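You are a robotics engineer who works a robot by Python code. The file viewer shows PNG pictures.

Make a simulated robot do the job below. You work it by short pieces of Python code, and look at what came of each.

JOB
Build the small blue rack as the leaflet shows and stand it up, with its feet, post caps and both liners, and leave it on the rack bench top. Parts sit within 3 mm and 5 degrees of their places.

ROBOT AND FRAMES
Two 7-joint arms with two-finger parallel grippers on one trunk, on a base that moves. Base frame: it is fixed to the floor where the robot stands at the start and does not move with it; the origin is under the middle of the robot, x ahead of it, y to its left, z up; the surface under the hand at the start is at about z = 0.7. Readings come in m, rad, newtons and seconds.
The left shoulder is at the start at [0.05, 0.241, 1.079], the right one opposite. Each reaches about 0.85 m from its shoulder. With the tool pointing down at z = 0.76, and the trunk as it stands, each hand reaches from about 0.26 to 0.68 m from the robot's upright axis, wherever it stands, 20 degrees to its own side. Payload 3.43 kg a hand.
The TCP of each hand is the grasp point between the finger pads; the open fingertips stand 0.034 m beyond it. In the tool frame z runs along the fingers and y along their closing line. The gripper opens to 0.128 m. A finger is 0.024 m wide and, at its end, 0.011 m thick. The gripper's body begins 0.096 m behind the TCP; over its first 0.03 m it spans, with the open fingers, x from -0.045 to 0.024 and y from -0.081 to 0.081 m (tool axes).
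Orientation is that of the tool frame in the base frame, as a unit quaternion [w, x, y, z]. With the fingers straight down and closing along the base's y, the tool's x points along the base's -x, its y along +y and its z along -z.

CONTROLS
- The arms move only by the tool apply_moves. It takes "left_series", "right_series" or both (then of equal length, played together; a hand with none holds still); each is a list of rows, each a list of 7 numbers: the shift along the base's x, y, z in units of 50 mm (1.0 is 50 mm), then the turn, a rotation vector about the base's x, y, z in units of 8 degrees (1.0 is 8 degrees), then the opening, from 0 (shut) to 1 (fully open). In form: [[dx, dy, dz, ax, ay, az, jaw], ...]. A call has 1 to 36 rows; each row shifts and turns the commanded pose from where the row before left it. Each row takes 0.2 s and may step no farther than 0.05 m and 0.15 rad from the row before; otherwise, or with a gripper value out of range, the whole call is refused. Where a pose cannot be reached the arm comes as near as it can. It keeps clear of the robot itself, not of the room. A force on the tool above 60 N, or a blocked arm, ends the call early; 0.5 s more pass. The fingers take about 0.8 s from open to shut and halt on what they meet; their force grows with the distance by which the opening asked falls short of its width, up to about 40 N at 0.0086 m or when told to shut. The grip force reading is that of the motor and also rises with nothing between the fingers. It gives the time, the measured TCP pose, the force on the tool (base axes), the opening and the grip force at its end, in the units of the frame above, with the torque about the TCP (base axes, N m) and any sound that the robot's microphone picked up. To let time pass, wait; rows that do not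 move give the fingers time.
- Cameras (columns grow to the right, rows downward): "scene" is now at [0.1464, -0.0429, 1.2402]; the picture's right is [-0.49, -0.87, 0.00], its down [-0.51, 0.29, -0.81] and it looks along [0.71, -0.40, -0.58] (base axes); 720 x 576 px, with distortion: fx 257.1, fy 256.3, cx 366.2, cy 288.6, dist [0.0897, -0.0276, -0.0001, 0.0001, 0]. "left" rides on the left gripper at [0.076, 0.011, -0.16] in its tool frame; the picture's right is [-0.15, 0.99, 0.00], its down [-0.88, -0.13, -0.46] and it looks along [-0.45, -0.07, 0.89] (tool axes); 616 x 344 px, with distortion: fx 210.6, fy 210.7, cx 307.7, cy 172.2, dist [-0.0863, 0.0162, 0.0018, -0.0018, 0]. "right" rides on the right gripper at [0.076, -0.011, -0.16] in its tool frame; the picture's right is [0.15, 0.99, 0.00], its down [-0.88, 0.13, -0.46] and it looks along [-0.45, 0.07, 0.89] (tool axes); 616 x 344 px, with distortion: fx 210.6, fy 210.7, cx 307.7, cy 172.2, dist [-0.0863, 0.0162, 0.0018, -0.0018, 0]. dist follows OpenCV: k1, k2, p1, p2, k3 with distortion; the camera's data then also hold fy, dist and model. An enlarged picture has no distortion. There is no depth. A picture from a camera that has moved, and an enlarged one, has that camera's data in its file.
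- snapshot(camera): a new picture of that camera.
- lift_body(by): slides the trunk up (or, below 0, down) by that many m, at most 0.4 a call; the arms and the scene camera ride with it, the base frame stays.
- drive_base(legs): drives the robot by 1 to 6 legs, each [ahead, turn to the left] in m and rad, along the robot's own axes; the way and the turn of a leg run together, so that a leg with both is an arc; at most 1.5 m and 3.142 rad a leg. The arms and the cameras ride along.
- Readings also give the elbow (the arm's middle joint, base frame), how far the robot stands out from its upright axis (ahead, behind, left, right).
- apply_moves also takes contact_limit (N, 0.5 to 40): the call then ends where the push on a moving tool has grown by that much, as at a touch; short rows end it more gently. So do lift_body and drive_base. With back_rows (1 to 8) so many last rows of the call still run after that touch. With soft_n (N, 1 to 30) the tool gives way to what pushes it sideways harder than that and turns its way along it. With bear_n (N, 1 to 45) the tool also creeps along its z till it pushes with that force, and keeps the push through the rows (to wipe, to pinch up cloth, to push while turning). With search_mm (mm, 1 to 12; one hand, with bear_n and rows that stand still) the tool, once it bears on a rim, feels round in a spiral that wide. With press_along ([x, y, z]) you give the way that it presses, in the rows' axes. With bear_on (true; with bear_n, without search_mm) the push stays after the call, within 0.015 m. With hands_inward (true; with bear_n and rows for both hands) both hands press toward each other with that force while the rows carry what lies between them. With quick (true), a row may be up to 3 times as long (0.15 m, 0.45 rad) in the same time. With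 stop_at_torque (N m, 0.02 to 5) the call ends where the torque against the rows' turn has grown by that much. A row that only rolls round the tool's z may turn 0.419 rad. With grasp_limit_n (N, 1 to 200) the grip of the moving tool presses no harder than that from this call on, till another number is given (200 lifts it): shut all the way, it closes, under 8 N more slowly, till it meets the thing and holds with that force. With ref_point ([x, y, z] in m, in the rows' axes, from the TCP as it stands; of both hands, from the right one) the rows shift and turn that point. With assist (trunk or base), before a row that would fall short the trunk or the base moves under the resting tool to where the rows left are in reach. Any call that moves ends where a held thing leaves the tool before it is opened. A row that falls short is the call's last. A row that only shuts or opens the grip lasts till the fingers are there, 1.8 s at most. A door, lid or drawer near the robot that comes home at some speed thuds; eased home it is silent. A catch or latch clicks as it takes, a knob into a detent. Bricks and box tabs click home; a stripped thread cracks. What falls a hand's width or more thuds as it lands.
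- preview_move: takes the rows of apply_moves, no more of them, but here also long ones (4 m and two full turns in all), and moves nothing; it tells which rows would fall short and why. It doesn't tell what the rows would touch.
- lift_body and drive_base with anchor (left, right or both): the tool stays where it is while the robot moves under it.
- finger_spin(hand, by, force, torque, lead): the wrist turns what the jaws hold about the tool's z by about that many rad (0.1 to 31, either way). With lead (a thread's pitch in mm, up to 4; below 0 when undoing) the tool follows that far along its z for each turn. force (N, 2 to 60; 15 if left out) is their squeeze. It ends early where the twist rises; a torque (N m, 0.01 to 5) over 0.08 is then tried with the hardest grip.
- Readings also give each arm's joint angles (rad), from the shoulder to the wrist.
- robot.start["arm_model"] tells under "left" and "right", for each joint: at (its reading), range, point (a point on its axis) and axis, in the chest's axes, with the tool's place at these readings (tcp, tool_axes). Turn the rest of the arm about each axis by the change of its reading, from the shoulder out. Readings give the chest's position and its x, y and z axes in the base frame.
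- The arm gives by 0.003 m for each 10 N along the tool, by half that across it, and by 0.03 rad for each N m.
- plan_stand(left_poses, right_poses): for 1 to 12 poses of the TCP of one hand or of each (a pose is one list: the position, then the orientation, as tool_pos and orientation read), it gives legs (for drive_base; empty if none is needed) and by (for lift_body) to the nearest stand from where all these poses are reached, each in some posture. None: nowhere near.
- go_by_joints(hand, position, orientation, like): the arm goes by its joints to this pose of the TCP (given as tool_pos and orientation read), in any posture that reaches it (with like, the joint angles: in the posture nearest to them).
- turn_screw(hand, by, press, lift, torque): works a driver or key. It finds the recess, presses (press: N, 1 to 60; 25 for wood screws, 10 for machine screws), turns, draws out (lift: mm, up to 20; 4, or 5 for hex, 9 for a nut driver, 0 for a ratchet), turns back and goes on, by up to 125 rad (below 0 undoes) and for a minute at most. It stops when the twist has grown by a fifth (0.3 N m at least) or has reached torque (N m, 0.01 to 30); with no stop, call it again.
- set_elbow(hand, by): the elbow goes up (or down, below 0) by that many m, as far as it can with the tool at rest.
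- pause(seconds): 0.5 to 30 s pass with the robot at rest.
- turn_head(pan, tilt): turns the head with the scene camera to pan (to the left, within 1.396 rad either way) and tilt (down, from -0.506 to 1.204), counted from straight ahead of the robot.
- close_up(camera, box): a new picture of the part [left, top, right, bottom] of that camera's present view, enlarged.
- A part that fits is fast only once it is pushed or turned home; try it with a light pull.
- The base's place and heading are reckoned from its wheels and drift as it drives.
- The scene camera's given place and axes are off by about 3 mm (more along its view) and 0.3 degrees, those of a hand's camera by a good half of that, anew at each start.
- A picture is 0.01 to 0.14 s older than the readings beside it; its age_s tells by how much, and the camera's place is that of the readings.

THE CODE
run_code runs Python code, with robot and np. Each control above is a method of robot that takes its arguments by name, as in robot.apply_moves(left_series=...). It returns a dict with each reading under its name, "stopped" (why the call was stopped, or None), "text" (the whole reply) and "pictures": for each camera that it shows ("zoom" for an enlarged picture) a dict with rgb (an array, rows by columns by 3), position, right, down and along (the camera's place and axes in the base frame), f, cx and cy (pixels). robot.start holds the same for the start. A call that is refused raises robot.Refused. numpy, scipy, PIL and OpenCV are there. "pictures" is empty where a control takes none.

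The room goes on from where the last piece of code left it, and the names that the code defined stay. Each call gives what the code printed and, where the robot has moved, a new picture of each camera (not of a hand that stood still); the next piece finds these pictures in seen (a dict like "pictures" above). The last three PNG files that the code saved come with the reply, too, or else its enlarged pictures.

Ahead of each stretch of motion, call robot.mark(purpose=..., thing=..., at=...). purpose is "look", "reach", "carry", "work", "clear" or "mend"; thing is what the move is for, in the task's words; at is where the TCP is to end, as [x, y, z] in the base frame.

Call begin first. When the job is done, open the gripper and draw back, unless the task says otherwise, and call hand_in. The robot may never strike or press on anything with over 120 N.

Request:
begin()

```text
The code runs in /workdir/runs/start0.
time_s: 0.0
left_tool_pos: [0.4317, 0.0846, 1.1185]
left_orientation: [0.0, 0.0, 1.0, 0.0]
left_ft_force: [-0.4, 0.1, 0.7]
left_ft_torque: [0.01, 0.02, 0.01]
left_gripper_width: 0.1282
left_finger_force: 0.1
left_joint angles: [2.047, 0.339, -1.344, 1.377, -1.164, 2.011, -1.96]
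left_elbow: [0.315, 0.3277, 1.218]
right_tool_pos: [0.4359, -0.3716, 1.1432]
right_orientation: [0.0, 0.001, 1.0, 0.0]
right_ft_force: [0.5, 0.1, 0.0]
right_ft_torque: [-0.03, -0.02, -0.02]
right_gripper_width: 0.128
right_finger_force: 0.0
right_joint angles: [-0.401, 2.405, 0.675, 1.312, 2.292, -1.826, 0.291]
right_elbow: [0.1582, -0.4383, 1.2929]
trunk travel left (down, up): [-0.25, 0.151]
robot x, y, heading: [-0.0021, 0.0034, 0.001]
stands out: [0.482, 0.28, 0.394, 0.511]
chest position: [-0.0003, 0.0007, 1.0785]
chest axes: [[1.0, 0.0, 0.0], [0.0, 1.0, 0.0], [0.0, 0.0, 1.0]]
head pan, tilt: [-0.513, 0.625]
at 0 s; pictures: scene, right, left
```

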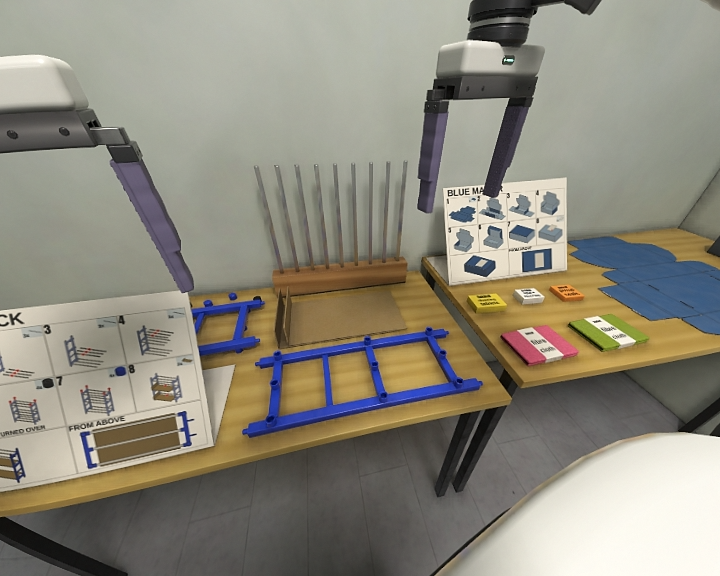

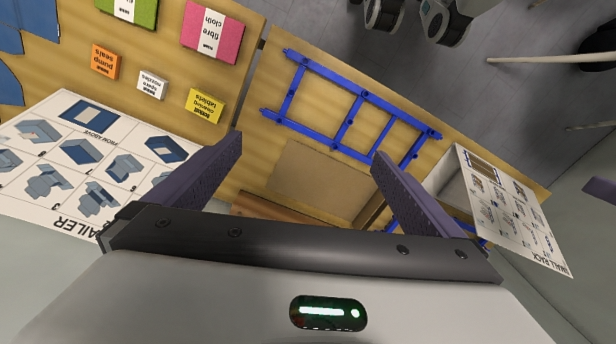

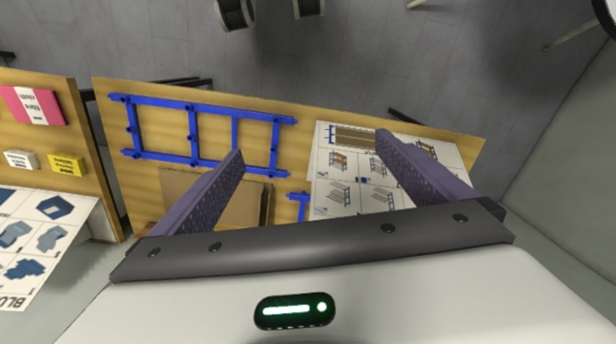

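```python
print(robot.start.keys())
print(robot.start['text'])
print(robot.start['arm_model'])
for k,v in robot.start['pictures'].items():
    print(k,{a:(b if a!='rgb' else b.shape) for a,b in v.items()})
robot.mark(purpose="look", thing="leaflet", at=[0.4317,0.0846,1.1185])
r=robot.turn_head(pan=0.15,tilt=0.65)
print(r['text'])
```

```text
dict_keys(['stopped', 'text', 'time_s', 'left_tool_pos', 'left_orientation', 'left_ft_force', 'left_ft_torque', 'left_gripper_width', 'left_finger_force', 'left_joint angles', 'left_elbow', 'right_tool_pos', 'right_orientation', 'right_ft_force', 'right_ft_torque', 'right_gripper_width', 'right_finger_force', 'right_joint angles', 'right_elbow', 'trunk travel left (down, up)', 'robot x, y, heading', 'stands out', 'chest position', 'chest axes', 'head pan, tilt', 'pictures', 'arm_model'])
time_s: 0.0
left_tool_pos: [0.4317, 0.0846, 1.1185]
left_orientation: [0.0, 0.0, 1.0, 0.0]
left_ft_force: [-0.4, 0.1, 0.7]
left_ft_torque: [0.01, 0.02, 0.01]
left_gripper_width: 0.1282
left_finger_force: 0.1
left_joint angles: [2.047, 0.339, -1.344, 1.377, -1.164, 2.011, -1.96]
left_elbow: [0.315, 0.3277, 1.218]
right_tool_pos: [0.4359, -0.3716, 1.1432]
right_orientation: [0.0, 0.001, 1.0, 0.0]
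right_ft_force: [0.5, 0.1, 0.0]
right_ft_torque: [-0.03, -0.02, -0.02]
right_gripper_width: 0.128
right_finger_force: 0.0
right_joint angles: [-0.401, 2.405, 0.675, 1.312, 2.292, -1.826, 0.291]
right_elbow: [0.1582, -0.4383, 1.2929]
trunk travel left (down, up): [-0.25, 0.151]
robot x, y, heading: [-0.0021, 0.0034, 0.001]
stands out: [0.482, 0.28, 0.394, 0.511]
chest position: [-0.0003, 0.0007, 1.0785]
chest axes: [[1.0, 0.0, 0.0], [0.0, 1.0, 0.0], [0.0, 0.0, 1.0]]
head pan, tilt: [-0.513, 0.625]
{'left': {'at': [2.04762, 0.33947, -1.34443, 1.37672, -1.16483, 2.00992, -1.96], 'range': [[-1.15192, 2.96706], [-0.40143, 2.56563], [-2.56563, 2.56563], [0.03491, 2.51327], [-2.86234, 2.86234], [-2.00713, 2.00713], [-3.00197, 3.00197]], 'point': [[0.05, 0.1767, 0.0], [0.05, 0.2411, 0.0], [0.1279, 0.2721, 0.0403], [0.3134, 0.326, 0.1411], [0.3621, 0.2557, 0.1891], [0.4321, 0.0848, 0.2758], [0.4321, 0.0848, 0.2208]], 'axis': [[0.0, -1.0, 0.0], [-0.459, 0.0, 0.8884], [-0.8378, -0.3329, -0.4328], [0.5136, -0.2116, -0.8315], [-0.3433, 0.8374, -0.4252], [0.9253, 0.3794, 0.0], [0.0, 0.0, 1.0]], 'slides': [False, False, False, False, False, False, False], 'tcp': [0.4321, 0.0848, 0.0398], 'tool_axes': [[-1.0, 0.0002, 0.0], [0.0002, 1.0, 0.0], [0.0, 0.0, -1.0]]}, 'right': {'at': [-0.40212, 2.40594, 0.67614, 1.31284, 2.29162, -1.82544, 0.29182], 'range': [[-1.15192, 2.96706], [-0.40143, 2.56563], [-2.56563, 2.56563], [0.03491, 2.51327], [-2.86234, 2.86234], [-2.00713, 2.00713], [-3.00197, 3.00197]], 'point': [[0.05, -0.1768, 0.0], [0.05, -0.2412, 0.0], [0.077, -0.3036, 0.0634], [0.1576, -0.4399, 0.2131], [0.2477, -0.4286, 0.2501], [0.4368, -0.3721, 0.3016], [0.4368, -0.3721, 0.2466]], 'axis': [[0.0, -1.0, 0.0], [-0.9202, 0.0, 0.3914], [0.2902, -0.6711, 0.6822], [-0.3709, 0.5783, 0.7267],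 [0.927, 0.2773, 0.2525], [0.2865, -0.9581, 0.0004], [0.0006, -0.0002, -1.0]], 'slides': [False, False, False, False, False, False, False], 'tcp': [0.437, -0.3721, 0.0656], 'tool_axes': [[-1.0, 0.0013, -0.0006], [0.0013, 1.0, -0.0002], [0.0006, -0.0002, -1.0]]}}
scene {'position': array([ 0.1464, -0.0429,  1.2402]), 'right': array([-0.4903, -0.8716,  0.    ]), 'down': array([-0.5093,  0.2865, -0.8115]), 'along': array([ 0.7073, -0.3979, -0.5843]), 'f': 257.1, 'cx': 366.2, 'cy': 288.6, 'fy': 256.3, 'dist': array([ 0.0897, -0.0276, -0.0001,  0.0001,  0.    ]), 'model': 'radial', 'age_s': 0.031, 'rgb': (576, 720, 3)}
right {'position': array([ 0.3614, -0.3844,  1.3033]), 'right': array([-0.1437,  0.9896, -0.0014]), 'down': array([0.8809, 0.1286, 0.4555]), 'along': array([ 0.451 ,  0.0643, -0.8902]), 'f': 210.6, 'cx': 307.7, 'cy': 172.2, 'fy': 210.7, 'dist': array([-0.0863,  0.0162,  0.0018, -0.0018,  0.    ]), 'model': 'radial', 'age_s': 0.024, 'rgb': (344, 616, 3)}
left {'position': array([0.3565, 0.0964, 1.2781]), 'right': array([1.472e-01, 9.891e-01, 5.000e-04]), 'down': array([ 0.8812, -0.1313,  0.4541]), 'along': array([ 0.4492, -0.0664, -0.891 ]), 'f': 210.6, 'cx': 307.7, 'cy': 172.2, 'fy': 210.7, 'dist': array([-0.0863,  0.0162,  0.0018, -0.0018,  0.    ]), 'model': 'radial', 'age_s': 0.044, 'rgb': (344, 616, 3)}
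time_s: 1.4
left_tool_pos: [0.4317, 0.0846, 1.1185]
left_orientation: [0.0, 0.0, 1.0, 0.0]
left_ft_force: [0.4, 0.3, -0.8]
left_ft_torque: [-0.01, 0.0, 0.04]
left_gripper_width: 0.1282
left_finger_force: 0.1
left_joint angles: [2.047, 0.339, -1.344, 1.377, -1.164, 2.011, -1.96]
left_elbow: [0.315, 0.3277, 1.218]
right_tool_pos: [0.4359, -0.3716, 1.1432]
right_orientation: [0.0, 0.001, 1.0, 0.0]
right_ft_force: [0.6, -0.3, 0.0]
right_ft_torque: [0.01, 0.01, -0.01]
right_gripper_width: 0.128
right_finger_force: 0.1
right_joint angles: [-0.401, 2.405, 0.675, 1.312, 2.292, -1.826, 0.291]
right_elbow: [0.1582, -0.4383, 1.2929]
trunk travel left (down, up): [-0.25, 0.151]
robot x, y, heading: [-0.0021, 0.0034, 0.001]
stands out: [0.482, 0.28, 0.394, 0.511]
chest position: [-0.0003, 0.0007, 1.0785]
chest axes: [[1.0, 0.0, 0.0], [0.0, 1.0, 0.0], [0.0, 0.0, 1.0]]
head pan, tilt: [0.148, 0.648]
at 1 s; pictures: scene
```

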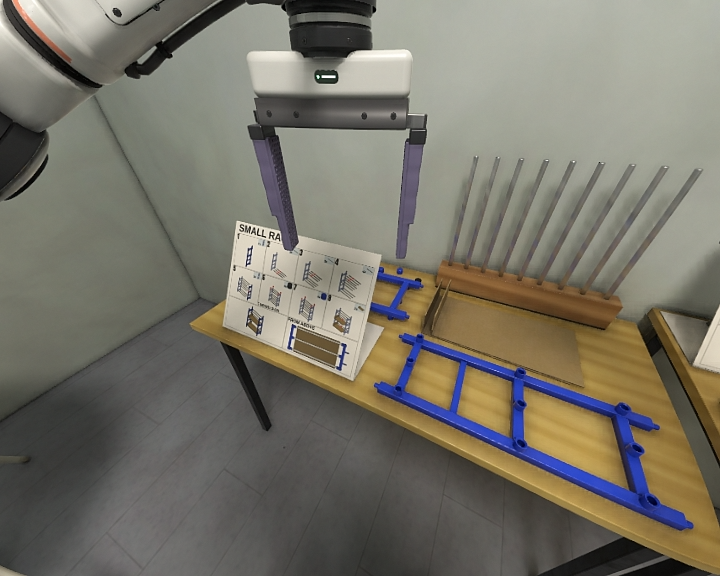

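```python
from PIL import Image
import cv2
def save(p,name,scale=1):
    im=Image.fromarray(np.asarray(p['rgb']).astype(np.uint8))
    if scale!=1: im=im.resize((int(im.width*scale),int(im.height*scale)),Image.LANCZOS)
    im.save(name)
z=robot.close_up(camera='scene',box=[215,215,395,390])
print(z['pictures'].keys(), z['pictures']['zoom']['rgb'].shape)
save(z['pictures']['zoom'],'a.png')
z=robot.close_up(camera='scene',box=[222,230,312,310]);save(z['pictures']['zoom'],'b.png')
z=robot.close_up(camera='scene',box=[292,245,387,340]);save(z['pictures']['zoom'],'c.png')
```

```text
dict_keys(['zoom']) (579, 720, 3)
at 1 s; pictures: a.png, b.png, c.png
```

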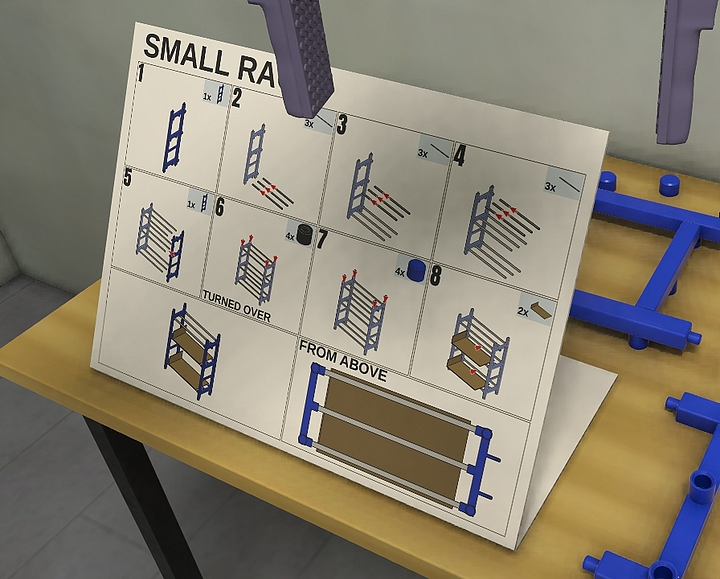

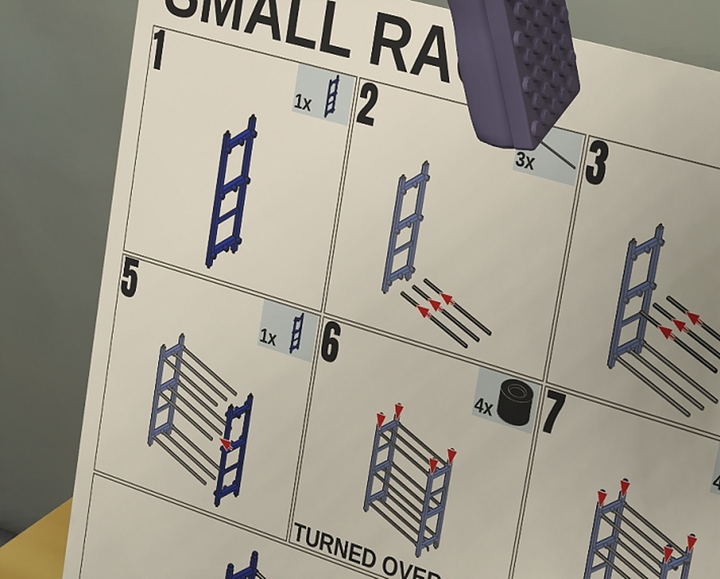

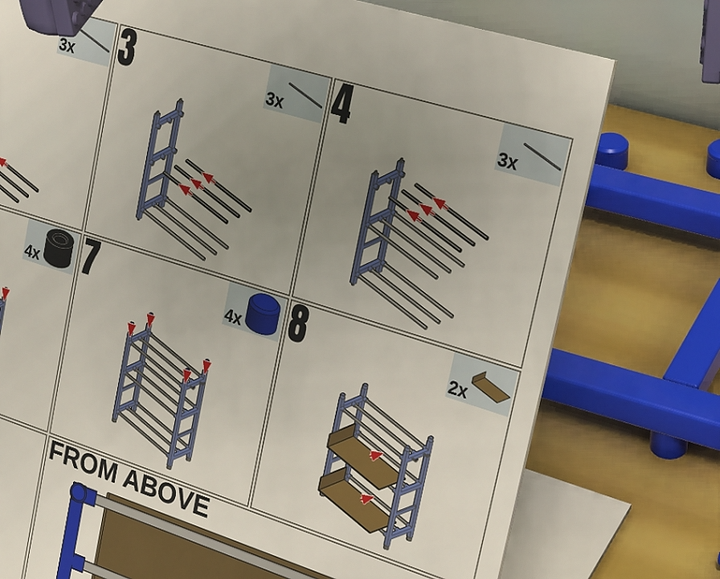

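```python
z=robot.close_up(camera='scene',box=[222,295,292,350]);save(z['pictures']['zoom'],'a.png',1.5)
z=robot.close_up(camera='scene',box=[280,315,360,378]);save(z['pictures']['zoom'],'b.png',1.5)
z=robot.close_up(camera='scene',box=[315,295,370,340]);save(z['pictures']['zoom'],'c.png',1.5)
```

```text
at 1 s; pictures: a.png, b.png, c.png
```

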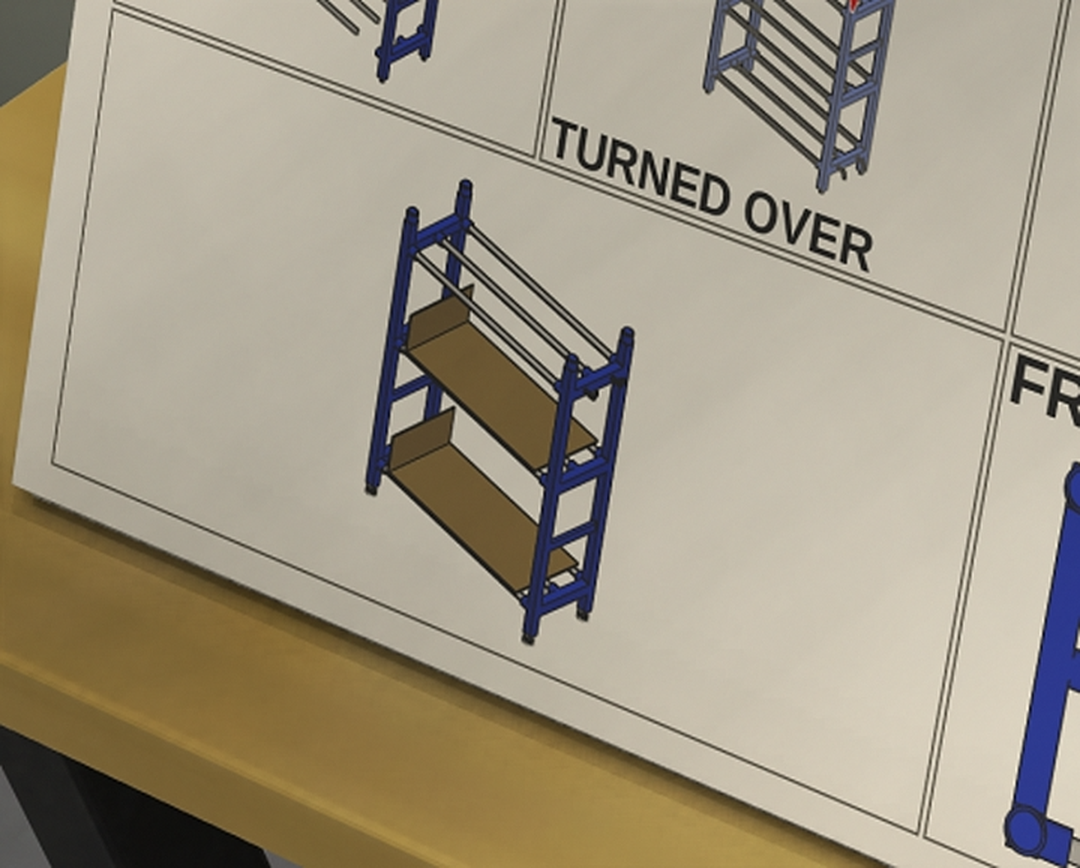

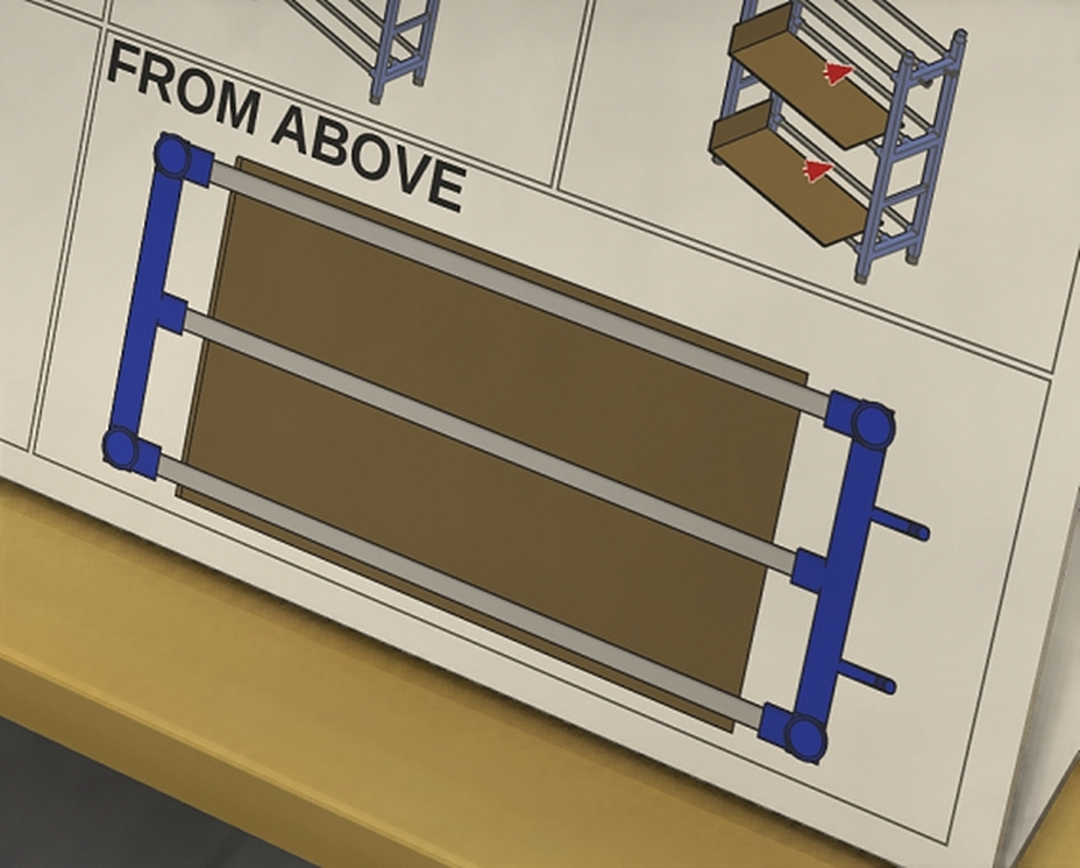

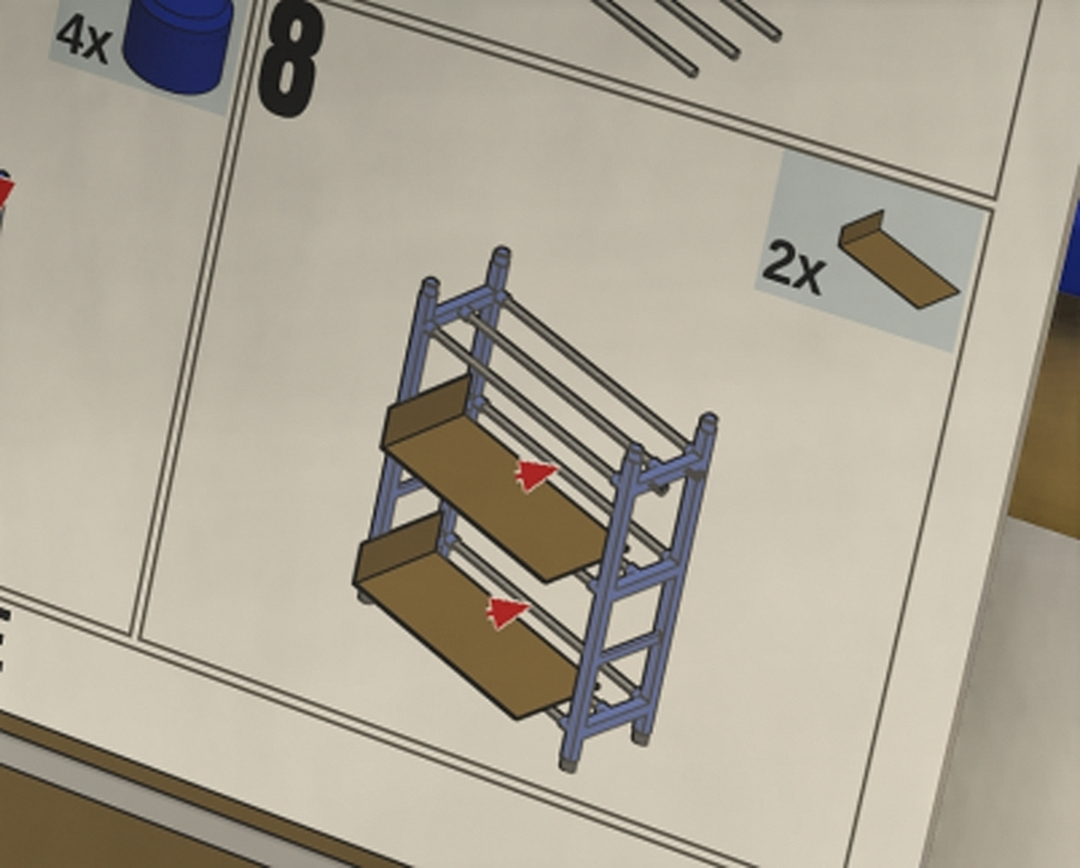

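```python
z=robot.close_up(camera='scene',box=[360,240,480,350]);save(z['pictures']['zoom'],'a.png',1.5)
z=robot.close_up(camera='scene',box=[360,300,720,560]);save(z['pictures']['zoom'],'b.png',1.5)
z=robot.close_up(camera='scene',box=[410,140,720,400]);save(z['pictures']['zoom'],'c.png',1.5)
```

```text
at 1 s; pictures: a.png, b.png, c.png
```

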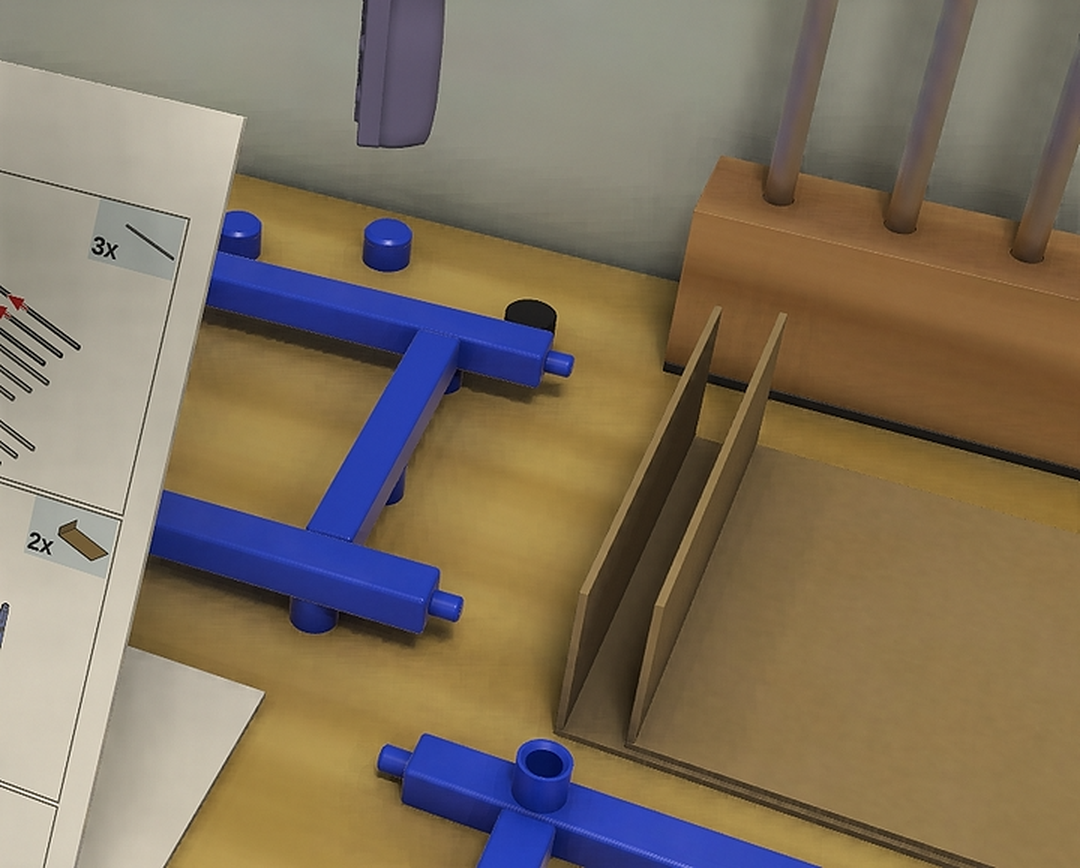

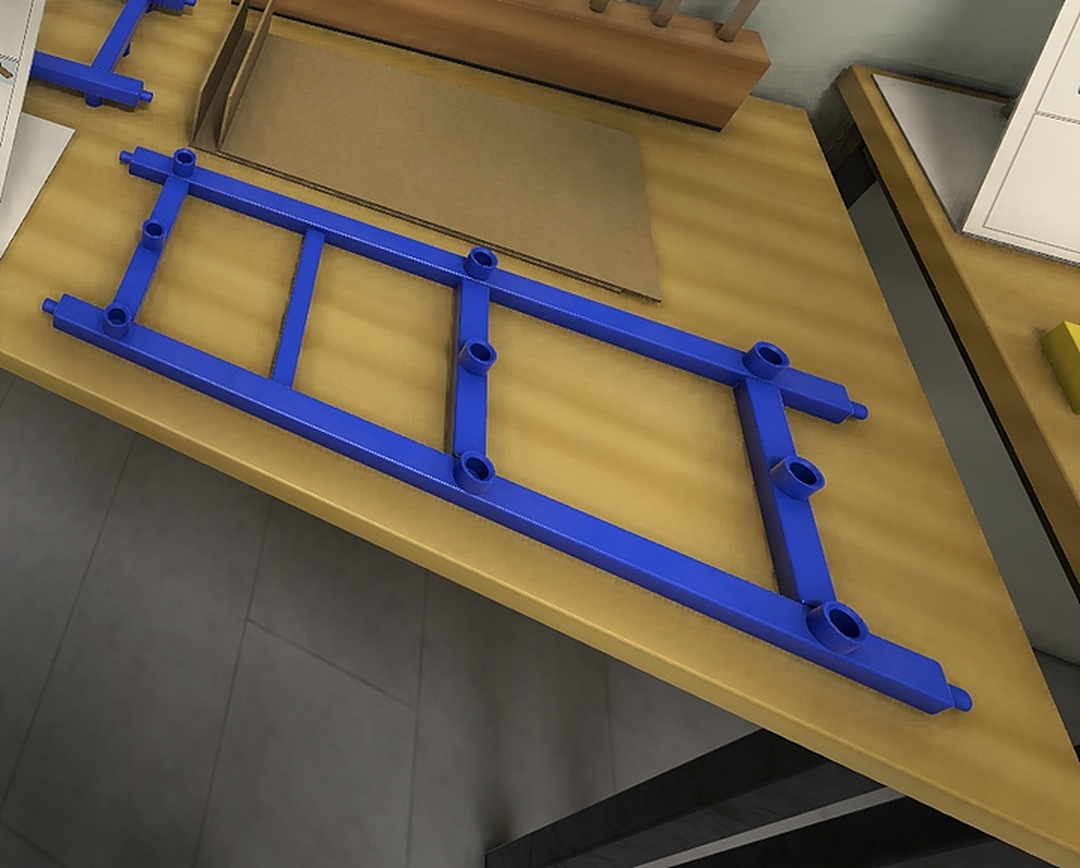

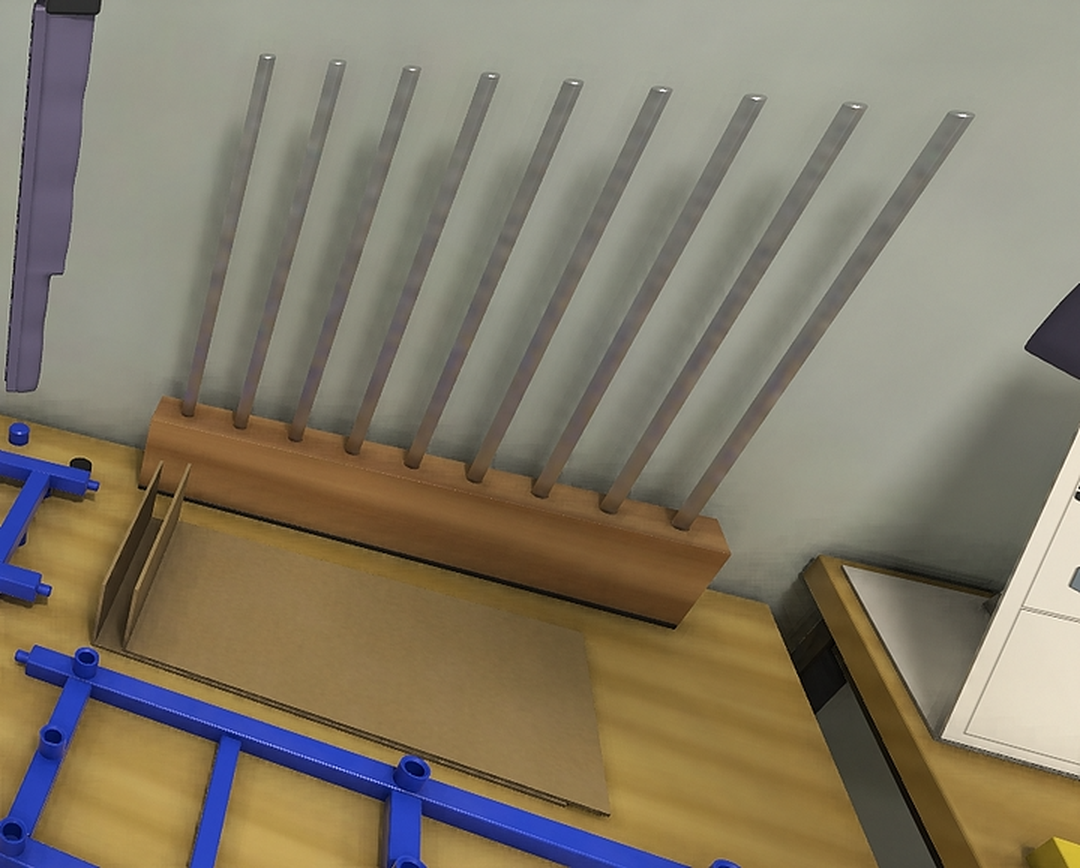

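```python
import numpy as np, cv2
from scipy.spatial.transform import Rotation as Rot
from PIL import Image, ImageDraw
np.set_printoptions(precision=4,suppress=True,linewidth=160)
def Kd(p):
    K=np.array([[p['f'],0,p['cx']],[0,p.get('fy',p['f']),p['cy']],[0,0,1.]])
    d=np.array(p.get('dist',np.zeros(5)),float) if p.get('dist') is not None else np.zeros(5)
    return K,d
def camR(p):
    R=np.array([p['right'],p['down'],p['along']],float)
    u,s,vt=np.linalg.svd(R); return u@vt
def ray(p,uv):
    K,d=Kd(p)
    n=cv2.undistortPointsIter(np.array(uv,float).reshape(-1,1,2),K,d,None,None,(cv2.TERM_CRITERIA_COUNT|cv2.TERM_CRITERIA_EPS,100,1e-9)).reshape(-1,2)
    v=np.c_[n,np.ones(len(n))]@camR(p)
    v/=np.linalg.norm(v,axis=1)[:,None]
    return v[0] if np.ndim(uv)==1 else v
def onz(p,uv,z):
    v=ray(p,uv); o=np.array(p['position'])
    t=(z-o[2])/v[...,2]
    return o+v*t[...,None] if v.ndim>1 else o+v*t
def proj(p,X):
    X=np.array(X,float); K,d=Kd(p)
    c=(X.reshape(-1,3)-p['position'])@camR(p).T
    x=c[:,0]/c[:,2];y=c[:,1]/c[:,2];r2=x*x+y*y
    k=1+d[0]*r2+d[1]*r2**2+d[4]*r2**3
    xd=x*k+2*d[2]*x*y+d[3]*(r2+2*x*x); yd=y*k+d[2]*(r2+2*y*y)+2*d[3]*x*y
    uv=np.c_[K[0,0]*xd+K[0,2],K[1,1]*yd+K[1,2]]
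    bad=(c[:,2]<=0)|(r2>3.5)
    uv[bad]=-1e4
    return uv.reshape(X.shape[:-1]+(2,))
def tri(obs):
    A=np.zeros((3,3));b=np.zeros(3)
    for p,uv in obs:
        v=ray(p,uv);M=np.eye(3)-np.outer(v,v);A+=M;b+=M@p['position']
    X=np.linalg.solve(A,b)
    res=[np.linalg.norm(np.cross(X-p['position'],ray(p,uv))) for p,uv in obs]
    return X,np.array(res)
def topdown(p,z,xr,yr,res=0.001,grid=0.1):
    xs=np.arange(xr[1],xr[0],-res);ys=np.arange(yr[1],yr[0],-res)
    X,Y=np.meshgrid(xs,ys,indexing='ij')
    uv=proj(p,np.stack([X,Y,np.full_like(X,z)],-1)).astype(np.float32)
    im=cv2.remap(np.asarray(p['rgb']).astype(np.uint8),uv[...,0],uv[...,1],cv2.INTER_CUBIC)
    if grid:
        for x in np.arange(np.ceil(xr[0]/grid)*grid,xr[1],grid):
            r=int(round((xr[1]-x)/res));cv2.line(im,(0,r),(im.shape[1],r),(255,255,255),1);cv2.putText(im,'%.2f'%x,(2,r-2),0,0.4,(255,0,0),1)
        for y in np.arange(np.ceil(yr[0]/grid)*grid,yr[1],grid):
            c=int(round((yr[1]-y)/res));cv2.line(im,(c,0),(c,im.shape[0]),(255,255,255),1);cv2.putText(im,'%.2f'%y,(c+2,12),0,0.4,(255,0,0),1)
    return im
S1=robot.snapshot(camera='scene')['pictures']['scene']
S0=robot.start['pictures']['scene'];L0=robot.start['pictures']['left'];R0=robot.start['pictures']['right']
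Image.fromarray(topdown(S1,0.7,(0.1,1.1),(-0.6,0.7))).save('a.png')
Image.fromarray(topdown(L0,0.7,(0.1,1.1),(-0.6,0.7))).save('b.png')
Image.fromarray(topdown(R0,0.7,(0.1,1.1),(-0.6,0.7))).save('c.png')
print({k:v for k,v in S1.items() if k!='rgb'})
print({k:v for k,v in z['pictures']['zoom'].items() if k!='rgb'})
```

```text
{'position': array([0.1559, 0.0129, 1.238 ]), 'right': array([ 0.148, -0.989,  0.   ]), 'down': array([-0.597 , -0.0894, -0.7972]), 'along': array([ 0.7884,  0.118 , -0.6037]), 'f': 257.1, 'cx': 366.2, 'cy': 288.6, 'fy': 256.3, 'dist': array([ 0.0897, -0.0276, -0.0001,  0.0001,  0.    ]), 'model': 'radial', 'age_s': 0.034}
{'position': array([0.1559, 0.0129, 1.238 ]), 'right': array([ 0.148, -0.989,  0.   ]), 'down': array([-0.597 , -0.0894, -0.7972]), 'along': array([ 0.7884,  0.118 , -0.6037]), 'f': 583.6, 'cx': -63.6, 'cy': 329.2, 'age_s': 0.034}
at 1 s; pictures: a.png, b.png, c.png
```

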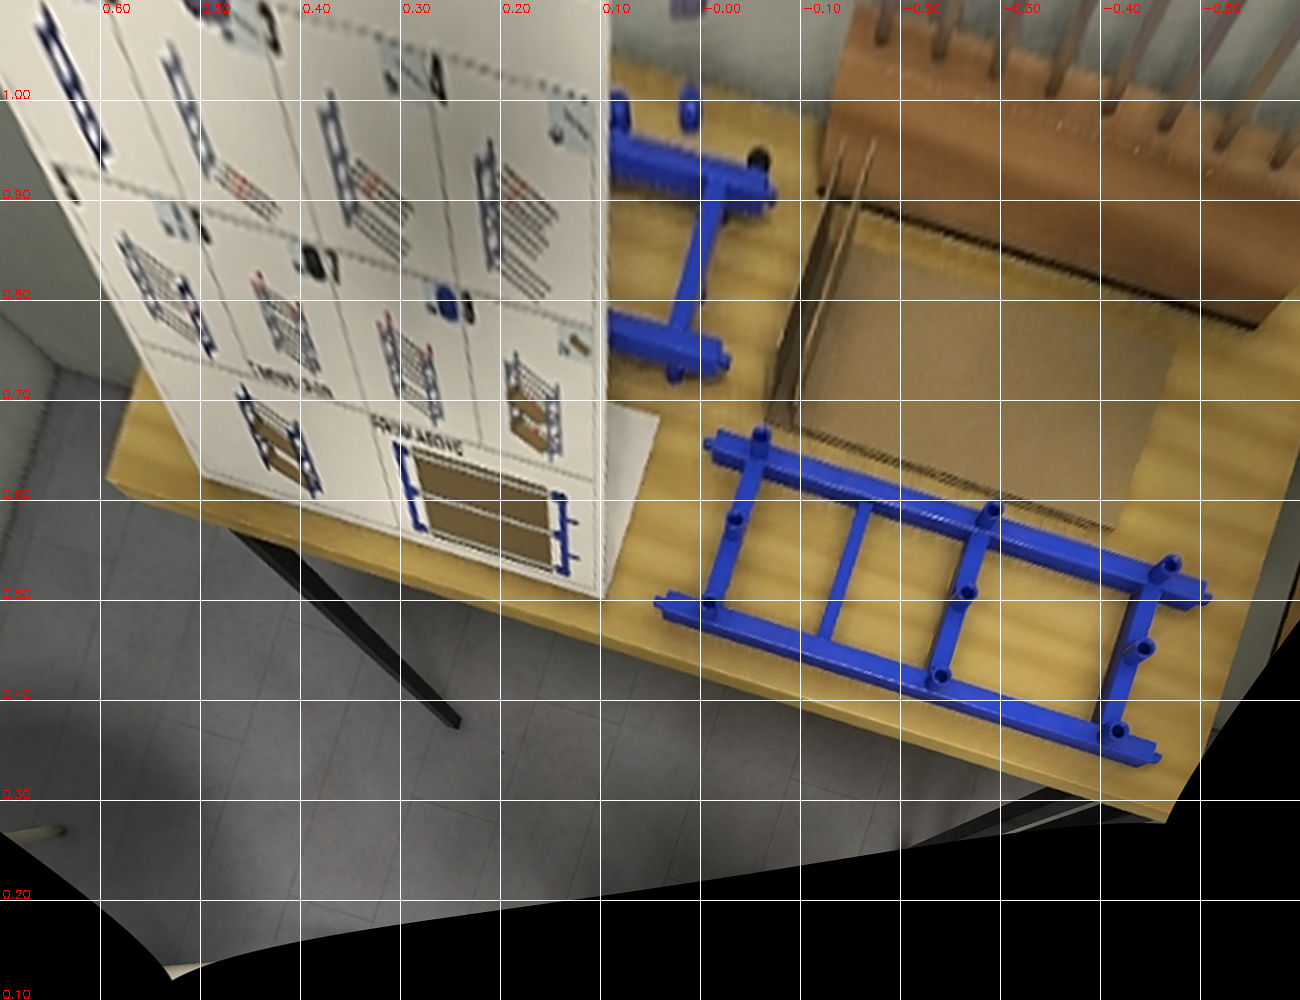

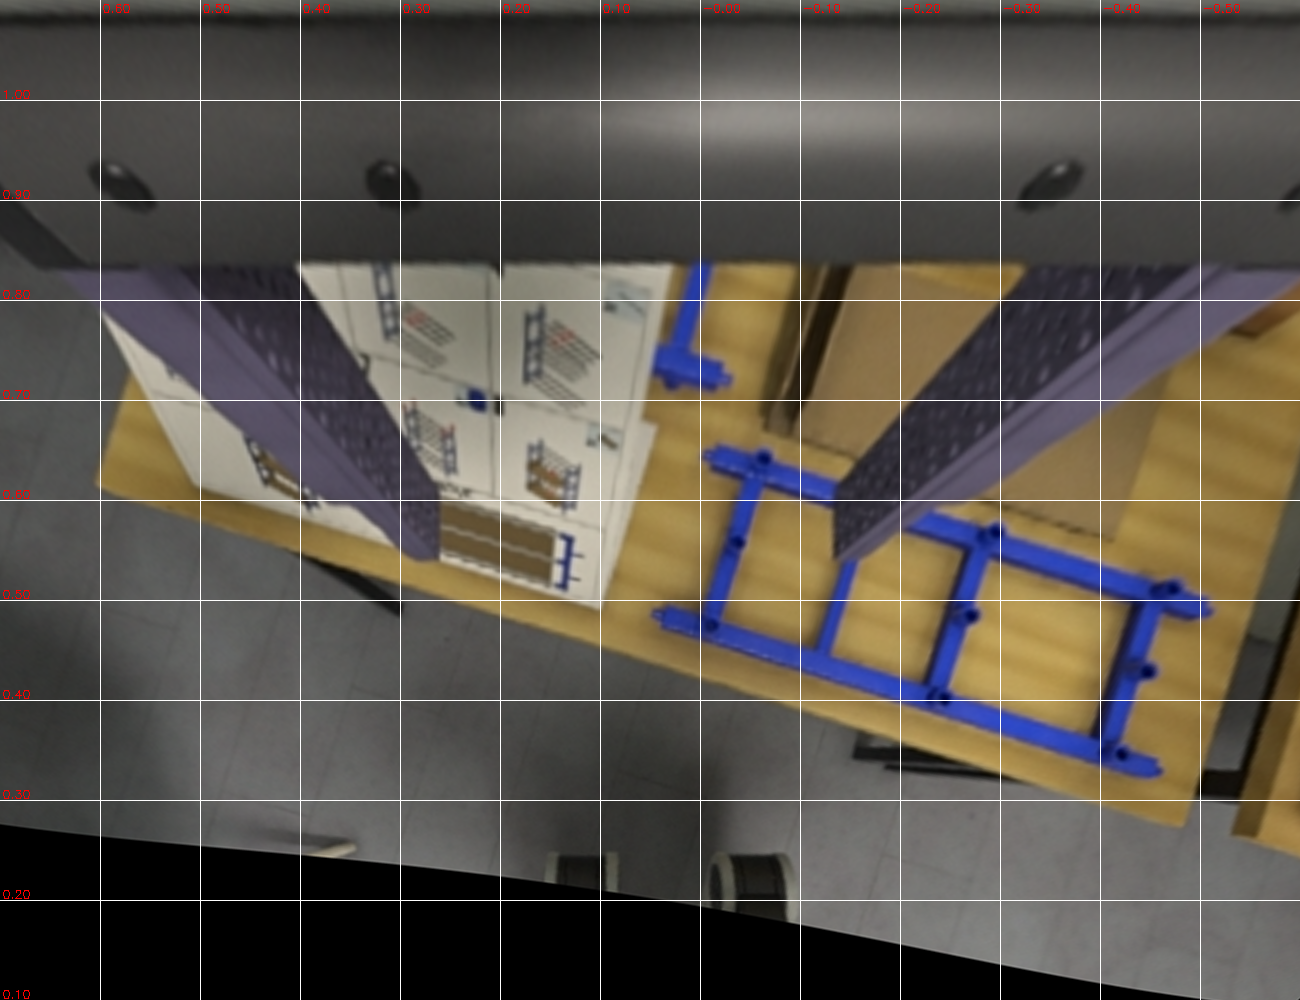

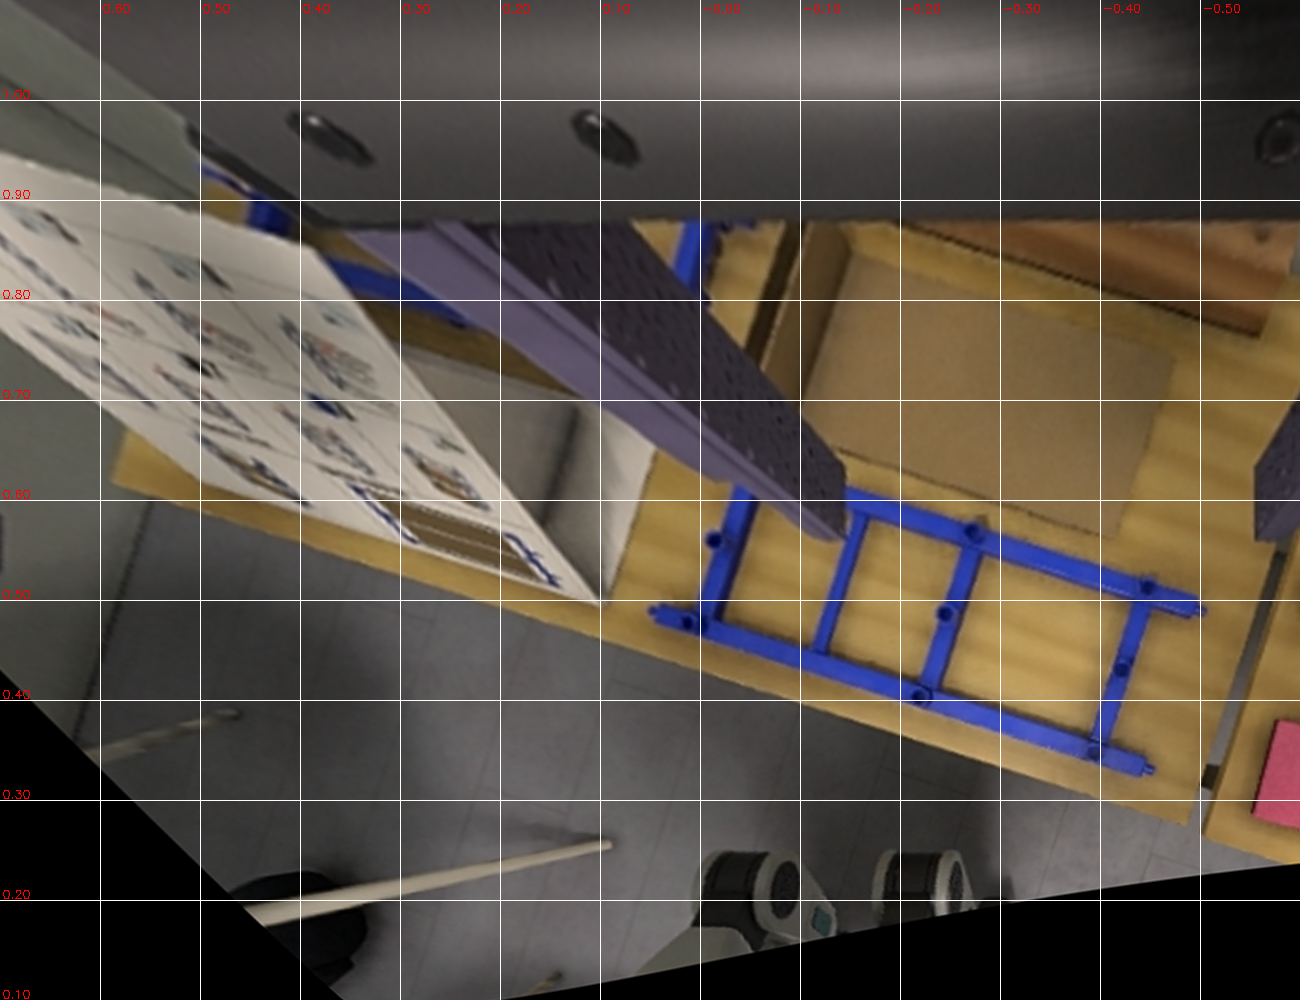

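```python
def cu(cam,box):
    return robot.close_up(camera=cam,box=[int(b) for b in box])['pictures']['zoom']
def snap(cam): return robot.snapshot(camera=cam)['pictures'][cam]
def zoomat(cam,X,half=30,base=None):
    p=base or snap(cam)
    uv=proj(p,X);H,W=p['rgb'].shape[:2]
    hw=half*W/H
    l=np.clip(uv[0]-hw,0,W-2*hw);t=np.clip(uv[1]-half,0,H-2*half)
    return cu(cam,[l,t,l+2*hw,t+2*half])
def gridimg(p,name,scale=1.5,step=50,marks=None):
    im=np.asarray(p['rgb']).astype(np.uint8)
    im=cv2.resize(im,None,fx=scale,fy=scale,interpolation=cv2.INTER_CUBIC)
    if step:
      for x in range(0,p['rgb'].shape[1],step):
        xx=int((x+.5)*scale-.5);cv2.line(im,(xx,0),(xx,8),(255,0,0),1);cv2.putText(im,str(x),(xx+2,18),0,0.4,(255,0,0),1)
      for y in range(0,p['rgb'].shape[0],step):
        yy=int((y+.5)*scale-.5);cv2.line(im,(0,yy),(8,yy),(255,0,0),1);cv2.putText(im,str(y),(10,yy+4),0,0.4,(255,0,0),1)
    if marks is not None:
        for uv in np.atleast_2d(proj(p,np.array(marks))):
            c=((uv+.5)*scale-.5)
            cv2.drawMarker(im,(int(round(c[0])),int(round(c[1]))),(255,0,0),cv2.MARKER_CROSS,9,1)
    Image.fromarray(im).save(name)
    return im
ZS=cu('scene',[360,300,720,560]);ZL=cu('left',[95,70,315,195]);ZR=cu('right',[245,40,455,180])
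for p,n in ((ZS,'a'),(ZL,'b'),(ZR,'c')):
    gridimg(p,n+'.png',2,0);print(p['rgb'].shape)
```

```text
(579, 720, 3)
(346, 616, 3)
(346, 616, 3)
at 1 s; pictures: a.png, b.png, c.png
```

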